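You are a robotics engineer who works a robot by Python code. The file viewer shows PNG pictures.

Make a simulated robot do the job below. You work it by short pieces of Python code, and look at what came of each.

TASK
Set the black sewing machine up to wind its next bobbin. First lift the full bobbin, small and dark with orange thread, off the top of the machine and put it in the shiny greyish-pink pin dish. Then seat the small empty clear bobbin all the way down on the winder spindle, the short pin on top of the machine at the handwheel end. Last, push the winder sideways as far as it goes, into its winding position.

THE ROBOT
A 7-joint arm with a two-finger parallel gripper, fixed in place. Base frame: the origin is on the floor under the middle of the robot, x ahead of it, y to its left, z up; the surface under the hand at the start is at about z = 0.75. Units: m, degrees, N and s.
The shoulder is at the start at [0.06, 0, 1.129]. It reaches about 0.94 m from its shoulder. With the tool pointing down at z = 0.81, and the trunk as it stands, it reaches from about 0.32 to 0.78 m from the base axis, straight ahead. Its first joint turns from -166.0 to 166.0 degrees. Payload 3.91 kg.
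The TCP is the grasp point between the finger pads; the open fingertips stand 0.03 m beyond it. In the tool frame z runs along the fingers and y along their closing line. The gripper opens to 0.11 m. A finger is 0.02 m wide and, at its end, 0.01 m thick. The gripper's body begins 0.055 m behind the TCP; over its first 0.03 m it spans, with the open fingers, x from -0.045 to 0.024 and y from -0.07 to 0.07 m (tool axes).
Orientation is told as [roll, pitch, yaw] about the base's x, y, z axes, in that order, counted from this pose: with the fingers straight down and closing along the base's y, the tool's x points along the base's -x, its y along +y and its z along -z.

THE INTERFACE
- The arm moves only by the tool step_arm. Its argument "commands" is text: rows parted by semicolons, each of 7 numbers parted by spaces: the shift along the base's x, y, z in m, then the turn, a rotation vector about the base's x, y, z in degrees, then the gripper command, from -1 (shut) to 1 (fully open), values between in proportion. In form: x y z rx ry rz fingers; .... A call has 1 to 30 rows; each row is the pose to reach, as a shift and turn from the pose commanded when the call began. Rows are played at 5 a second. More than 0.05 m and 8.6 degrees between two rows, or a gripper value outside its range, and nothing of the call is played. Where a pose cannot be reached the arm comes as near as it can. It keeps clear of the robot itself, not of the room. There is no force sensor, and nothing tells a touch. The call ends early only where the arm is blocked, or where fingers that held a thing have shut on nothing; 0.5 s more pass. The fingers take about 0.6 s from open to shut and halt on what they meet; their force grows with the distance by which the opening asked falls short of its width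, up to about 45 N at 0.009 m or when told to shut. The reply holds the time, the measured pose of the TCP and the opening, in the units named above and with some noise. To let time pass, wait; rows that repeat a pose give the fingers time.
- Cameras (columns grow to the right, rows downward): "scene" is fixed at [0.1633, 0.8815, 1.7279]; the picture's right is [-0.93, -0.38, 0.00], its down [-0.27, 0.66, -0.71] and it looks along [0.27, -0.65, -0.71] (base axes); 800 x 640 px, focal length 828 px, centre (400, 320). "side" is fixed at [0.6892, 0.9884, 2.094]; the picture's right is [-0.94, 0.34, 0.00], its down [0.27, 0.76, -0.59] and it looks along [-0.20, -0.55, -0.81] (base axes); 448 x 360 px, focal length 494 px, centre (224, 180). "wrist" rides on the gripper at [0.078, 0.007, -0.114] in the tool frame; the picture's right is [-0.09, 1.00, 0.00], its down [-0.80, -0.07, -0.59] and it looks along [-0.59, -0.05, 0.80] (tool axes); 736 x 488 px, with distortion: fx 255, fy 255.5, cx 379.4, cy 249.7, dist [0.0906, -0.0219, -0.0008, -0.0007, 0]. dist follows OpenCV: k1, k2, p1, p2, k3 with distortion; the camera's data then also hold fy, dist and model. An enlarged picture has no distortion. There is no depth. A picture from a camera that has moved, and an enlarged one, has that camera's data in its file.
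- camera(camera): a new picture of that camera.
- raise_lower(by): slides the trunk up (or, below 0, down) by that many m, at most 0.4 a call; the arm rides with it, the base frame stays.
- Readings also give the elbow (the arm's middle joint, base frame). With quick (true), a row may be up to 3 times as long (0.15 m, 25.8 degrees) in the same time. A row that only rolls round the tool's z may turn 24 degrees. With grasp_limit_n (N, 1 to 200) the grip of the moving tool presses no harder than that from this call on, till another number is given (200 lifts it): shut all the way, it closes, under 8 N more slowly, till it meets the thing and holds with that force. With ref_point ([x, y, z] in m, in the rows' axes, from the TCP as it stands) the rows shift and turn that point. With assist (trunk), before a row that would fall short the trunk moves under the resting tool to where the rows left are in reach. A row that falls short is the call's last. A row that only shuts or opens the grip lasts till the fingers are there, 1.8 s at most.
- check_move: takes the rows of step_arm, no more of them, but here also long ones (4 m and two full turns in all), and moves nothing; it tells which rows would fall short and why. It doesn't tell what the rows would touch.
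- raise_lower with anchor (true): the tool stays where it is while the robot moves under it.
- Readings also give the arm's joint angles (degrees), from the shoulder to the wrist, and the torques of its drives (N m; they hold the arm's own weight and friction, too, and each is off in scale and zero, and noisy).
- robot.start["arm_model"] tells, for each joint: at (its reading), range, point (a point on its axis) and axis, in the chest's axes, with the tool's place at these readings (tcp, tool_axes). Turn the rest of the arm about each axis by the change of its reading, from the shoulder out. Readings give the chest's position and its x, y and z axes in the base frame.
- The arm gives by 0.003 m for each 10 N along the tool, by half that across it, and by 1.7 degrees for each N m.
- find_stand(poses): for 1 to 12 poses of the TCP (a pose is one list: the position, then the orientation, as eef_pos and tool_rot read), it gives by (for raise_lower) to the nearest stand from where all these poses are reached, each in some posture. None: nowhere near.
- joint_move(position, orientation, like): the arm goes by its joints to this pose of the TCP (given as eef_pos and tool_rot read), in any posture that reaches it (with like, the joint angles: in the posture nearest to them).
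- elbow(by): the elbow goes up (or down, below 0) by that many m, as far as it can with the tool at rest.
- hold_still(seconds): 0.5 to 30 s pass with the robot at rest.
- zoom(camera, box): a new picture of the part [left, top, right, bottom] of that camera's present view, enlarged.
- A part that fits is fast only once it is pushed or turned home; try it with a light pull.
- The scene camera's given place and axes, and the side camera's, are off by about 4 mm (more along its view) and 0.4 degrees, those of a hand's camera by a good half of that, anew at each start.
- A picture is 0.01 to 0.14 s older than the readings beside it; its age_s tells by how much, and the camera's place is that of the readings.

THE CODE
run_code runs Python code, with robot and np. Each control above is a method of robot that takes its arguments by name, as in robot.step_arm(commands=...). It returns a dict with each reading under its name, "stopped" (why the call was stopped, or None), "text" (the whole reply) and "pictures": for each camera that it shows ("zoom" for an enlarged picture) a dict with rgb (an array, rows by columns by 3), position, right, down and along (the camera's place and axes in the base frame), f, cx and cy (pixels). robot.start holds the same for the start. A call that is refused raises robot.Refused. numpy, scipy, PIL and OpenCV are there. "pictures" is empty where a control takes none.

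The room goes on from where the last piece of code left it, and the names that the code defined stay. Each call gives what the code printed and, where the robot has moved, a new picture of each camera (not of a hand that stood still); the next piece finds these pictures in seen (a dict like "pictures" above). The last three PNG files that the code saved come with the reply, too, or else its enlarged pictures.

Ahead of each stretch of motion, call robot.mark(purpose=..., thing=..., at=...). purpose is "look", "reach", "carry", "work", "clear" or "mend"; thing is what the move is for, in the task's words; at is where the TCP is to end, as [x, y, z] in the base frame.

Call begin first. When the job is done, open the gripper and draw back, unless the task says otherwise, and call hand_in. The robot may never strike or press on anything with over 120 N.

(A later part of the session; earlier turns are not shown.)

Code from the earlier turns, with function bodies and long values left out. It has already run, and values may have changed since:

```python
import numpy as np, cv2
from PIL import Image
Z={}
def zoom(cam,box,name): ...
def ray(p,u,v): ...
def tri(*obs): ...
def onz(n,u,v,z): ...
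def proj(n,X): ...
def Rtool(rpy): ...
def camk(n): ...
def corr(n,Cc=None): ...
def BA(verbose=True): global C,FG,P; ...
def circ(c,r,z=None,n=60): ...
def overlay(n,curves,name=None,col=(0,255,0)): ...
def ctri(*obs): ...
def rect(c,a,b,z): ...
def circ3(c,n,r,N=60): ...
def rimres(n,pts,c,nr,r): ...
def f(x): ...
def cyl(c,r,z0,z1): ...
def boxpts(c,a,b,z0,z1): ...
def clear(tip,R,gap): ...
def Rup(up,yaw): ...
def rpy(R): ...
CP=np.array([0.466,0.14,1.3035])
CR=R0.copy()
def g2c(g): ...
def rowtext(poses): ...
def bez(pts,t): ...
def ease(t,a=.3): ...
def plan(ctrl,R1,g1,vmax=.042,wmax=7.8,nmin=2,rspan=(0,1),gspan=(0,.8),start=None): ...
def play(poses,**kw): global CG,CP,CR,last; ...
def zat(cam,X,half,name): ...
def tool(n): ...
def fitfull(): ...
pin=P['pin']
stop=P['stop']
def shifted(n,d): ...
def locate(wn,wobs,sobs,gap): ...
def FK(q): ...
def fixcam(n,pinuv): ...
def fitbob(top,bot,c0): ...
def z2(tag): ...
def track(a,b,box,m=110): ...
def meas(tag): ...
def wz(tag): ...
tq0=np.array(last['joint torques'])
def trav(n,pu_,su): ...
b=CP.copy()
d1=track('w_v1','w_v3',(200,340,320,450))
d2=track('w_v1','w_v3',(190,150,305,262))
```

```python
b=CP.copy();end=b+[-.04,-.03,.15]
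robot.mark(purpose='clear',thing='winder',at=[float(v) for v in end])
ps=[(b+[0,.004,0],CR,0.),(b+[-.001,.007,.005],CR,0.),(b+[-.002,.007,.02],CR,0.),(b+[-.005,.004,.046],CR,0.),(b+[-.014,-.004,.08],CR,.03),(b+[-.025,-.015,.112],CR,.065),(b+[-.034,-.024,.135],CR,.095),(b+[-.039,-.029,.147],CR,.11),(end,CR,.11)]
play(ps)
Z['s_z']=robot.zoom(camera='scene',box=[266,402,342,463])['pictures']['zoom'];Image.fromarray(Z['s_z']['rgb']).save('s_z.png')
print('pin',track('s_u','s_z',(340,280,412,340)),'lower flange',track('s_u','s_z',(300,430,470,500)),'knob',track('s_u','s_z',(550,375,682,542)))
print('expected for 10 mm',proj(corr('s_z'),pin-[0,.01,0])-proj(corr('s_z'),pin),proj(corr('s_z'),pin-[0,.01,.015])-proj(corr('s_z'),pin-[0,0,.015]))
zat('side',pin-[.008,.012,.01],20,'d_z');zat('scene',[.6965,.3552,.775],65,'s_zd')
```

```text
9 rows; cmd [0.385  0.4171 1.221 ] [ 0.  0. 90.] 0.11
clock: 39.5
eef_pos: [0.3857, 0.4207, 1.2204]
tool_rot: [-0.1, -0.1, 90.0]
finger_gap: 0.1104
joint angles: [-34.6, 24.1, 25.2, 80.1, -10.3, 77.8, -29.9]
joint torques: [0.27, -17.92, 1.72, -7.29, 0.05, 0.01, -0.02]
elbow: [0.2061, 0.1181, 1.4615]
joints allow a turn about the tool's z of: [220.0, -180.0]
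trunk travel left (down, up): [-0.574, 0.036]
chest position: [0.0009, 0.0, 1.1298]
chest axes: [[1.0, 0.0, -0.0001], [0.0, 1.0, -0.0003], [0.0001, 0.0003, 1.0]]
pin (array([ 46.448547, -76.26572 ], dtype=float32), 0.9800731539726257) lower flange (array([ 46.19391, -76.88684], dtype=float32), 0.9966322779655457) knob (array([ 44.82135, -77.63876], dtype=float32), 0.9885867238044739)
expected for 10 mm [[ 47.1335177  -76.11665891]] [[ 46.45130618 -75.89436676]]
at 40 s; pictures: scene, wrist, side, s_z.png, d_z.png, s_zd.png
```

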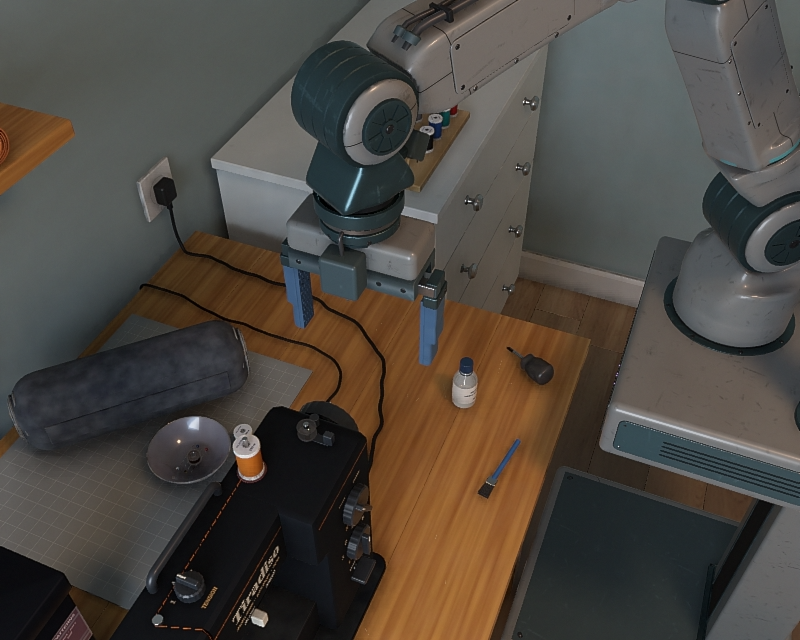

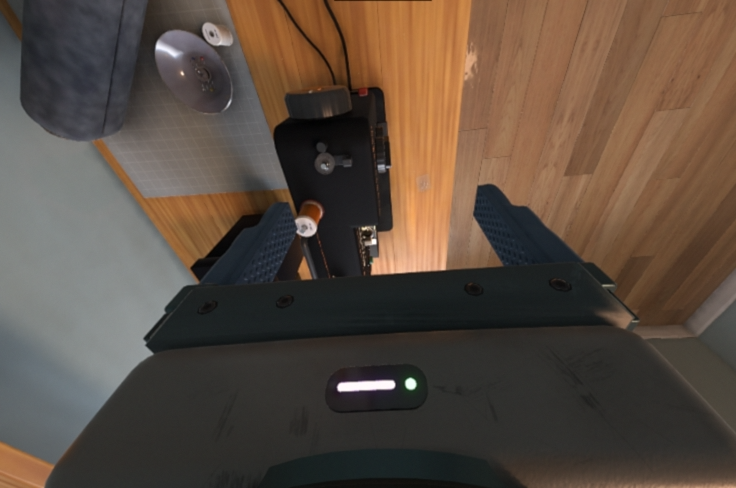

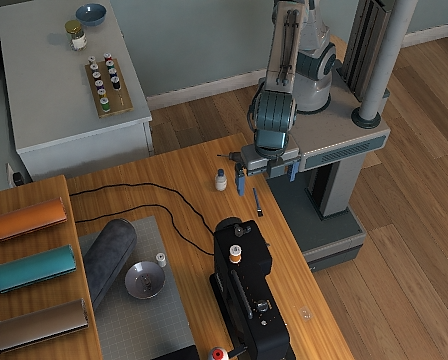

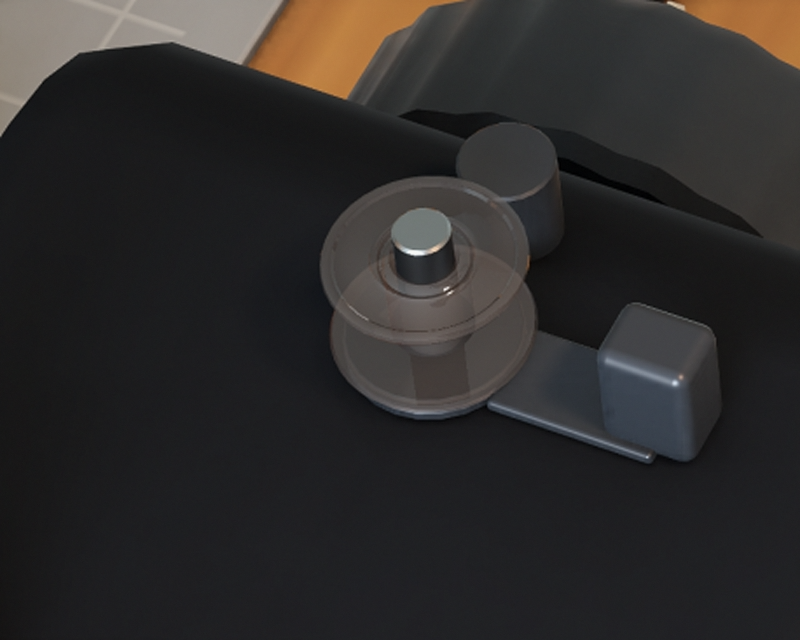

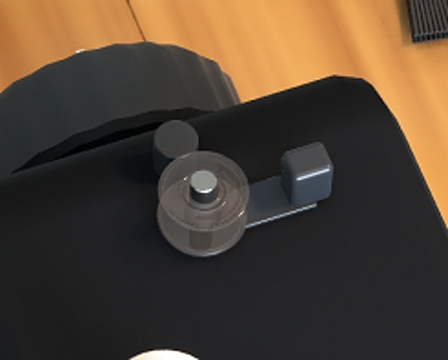

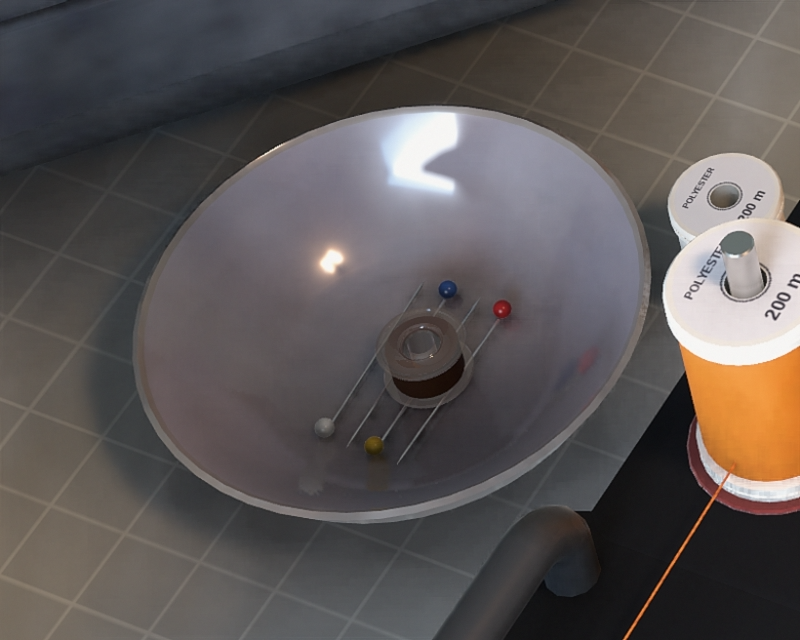

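Request:
hand_in()

```text
Handed in.
```

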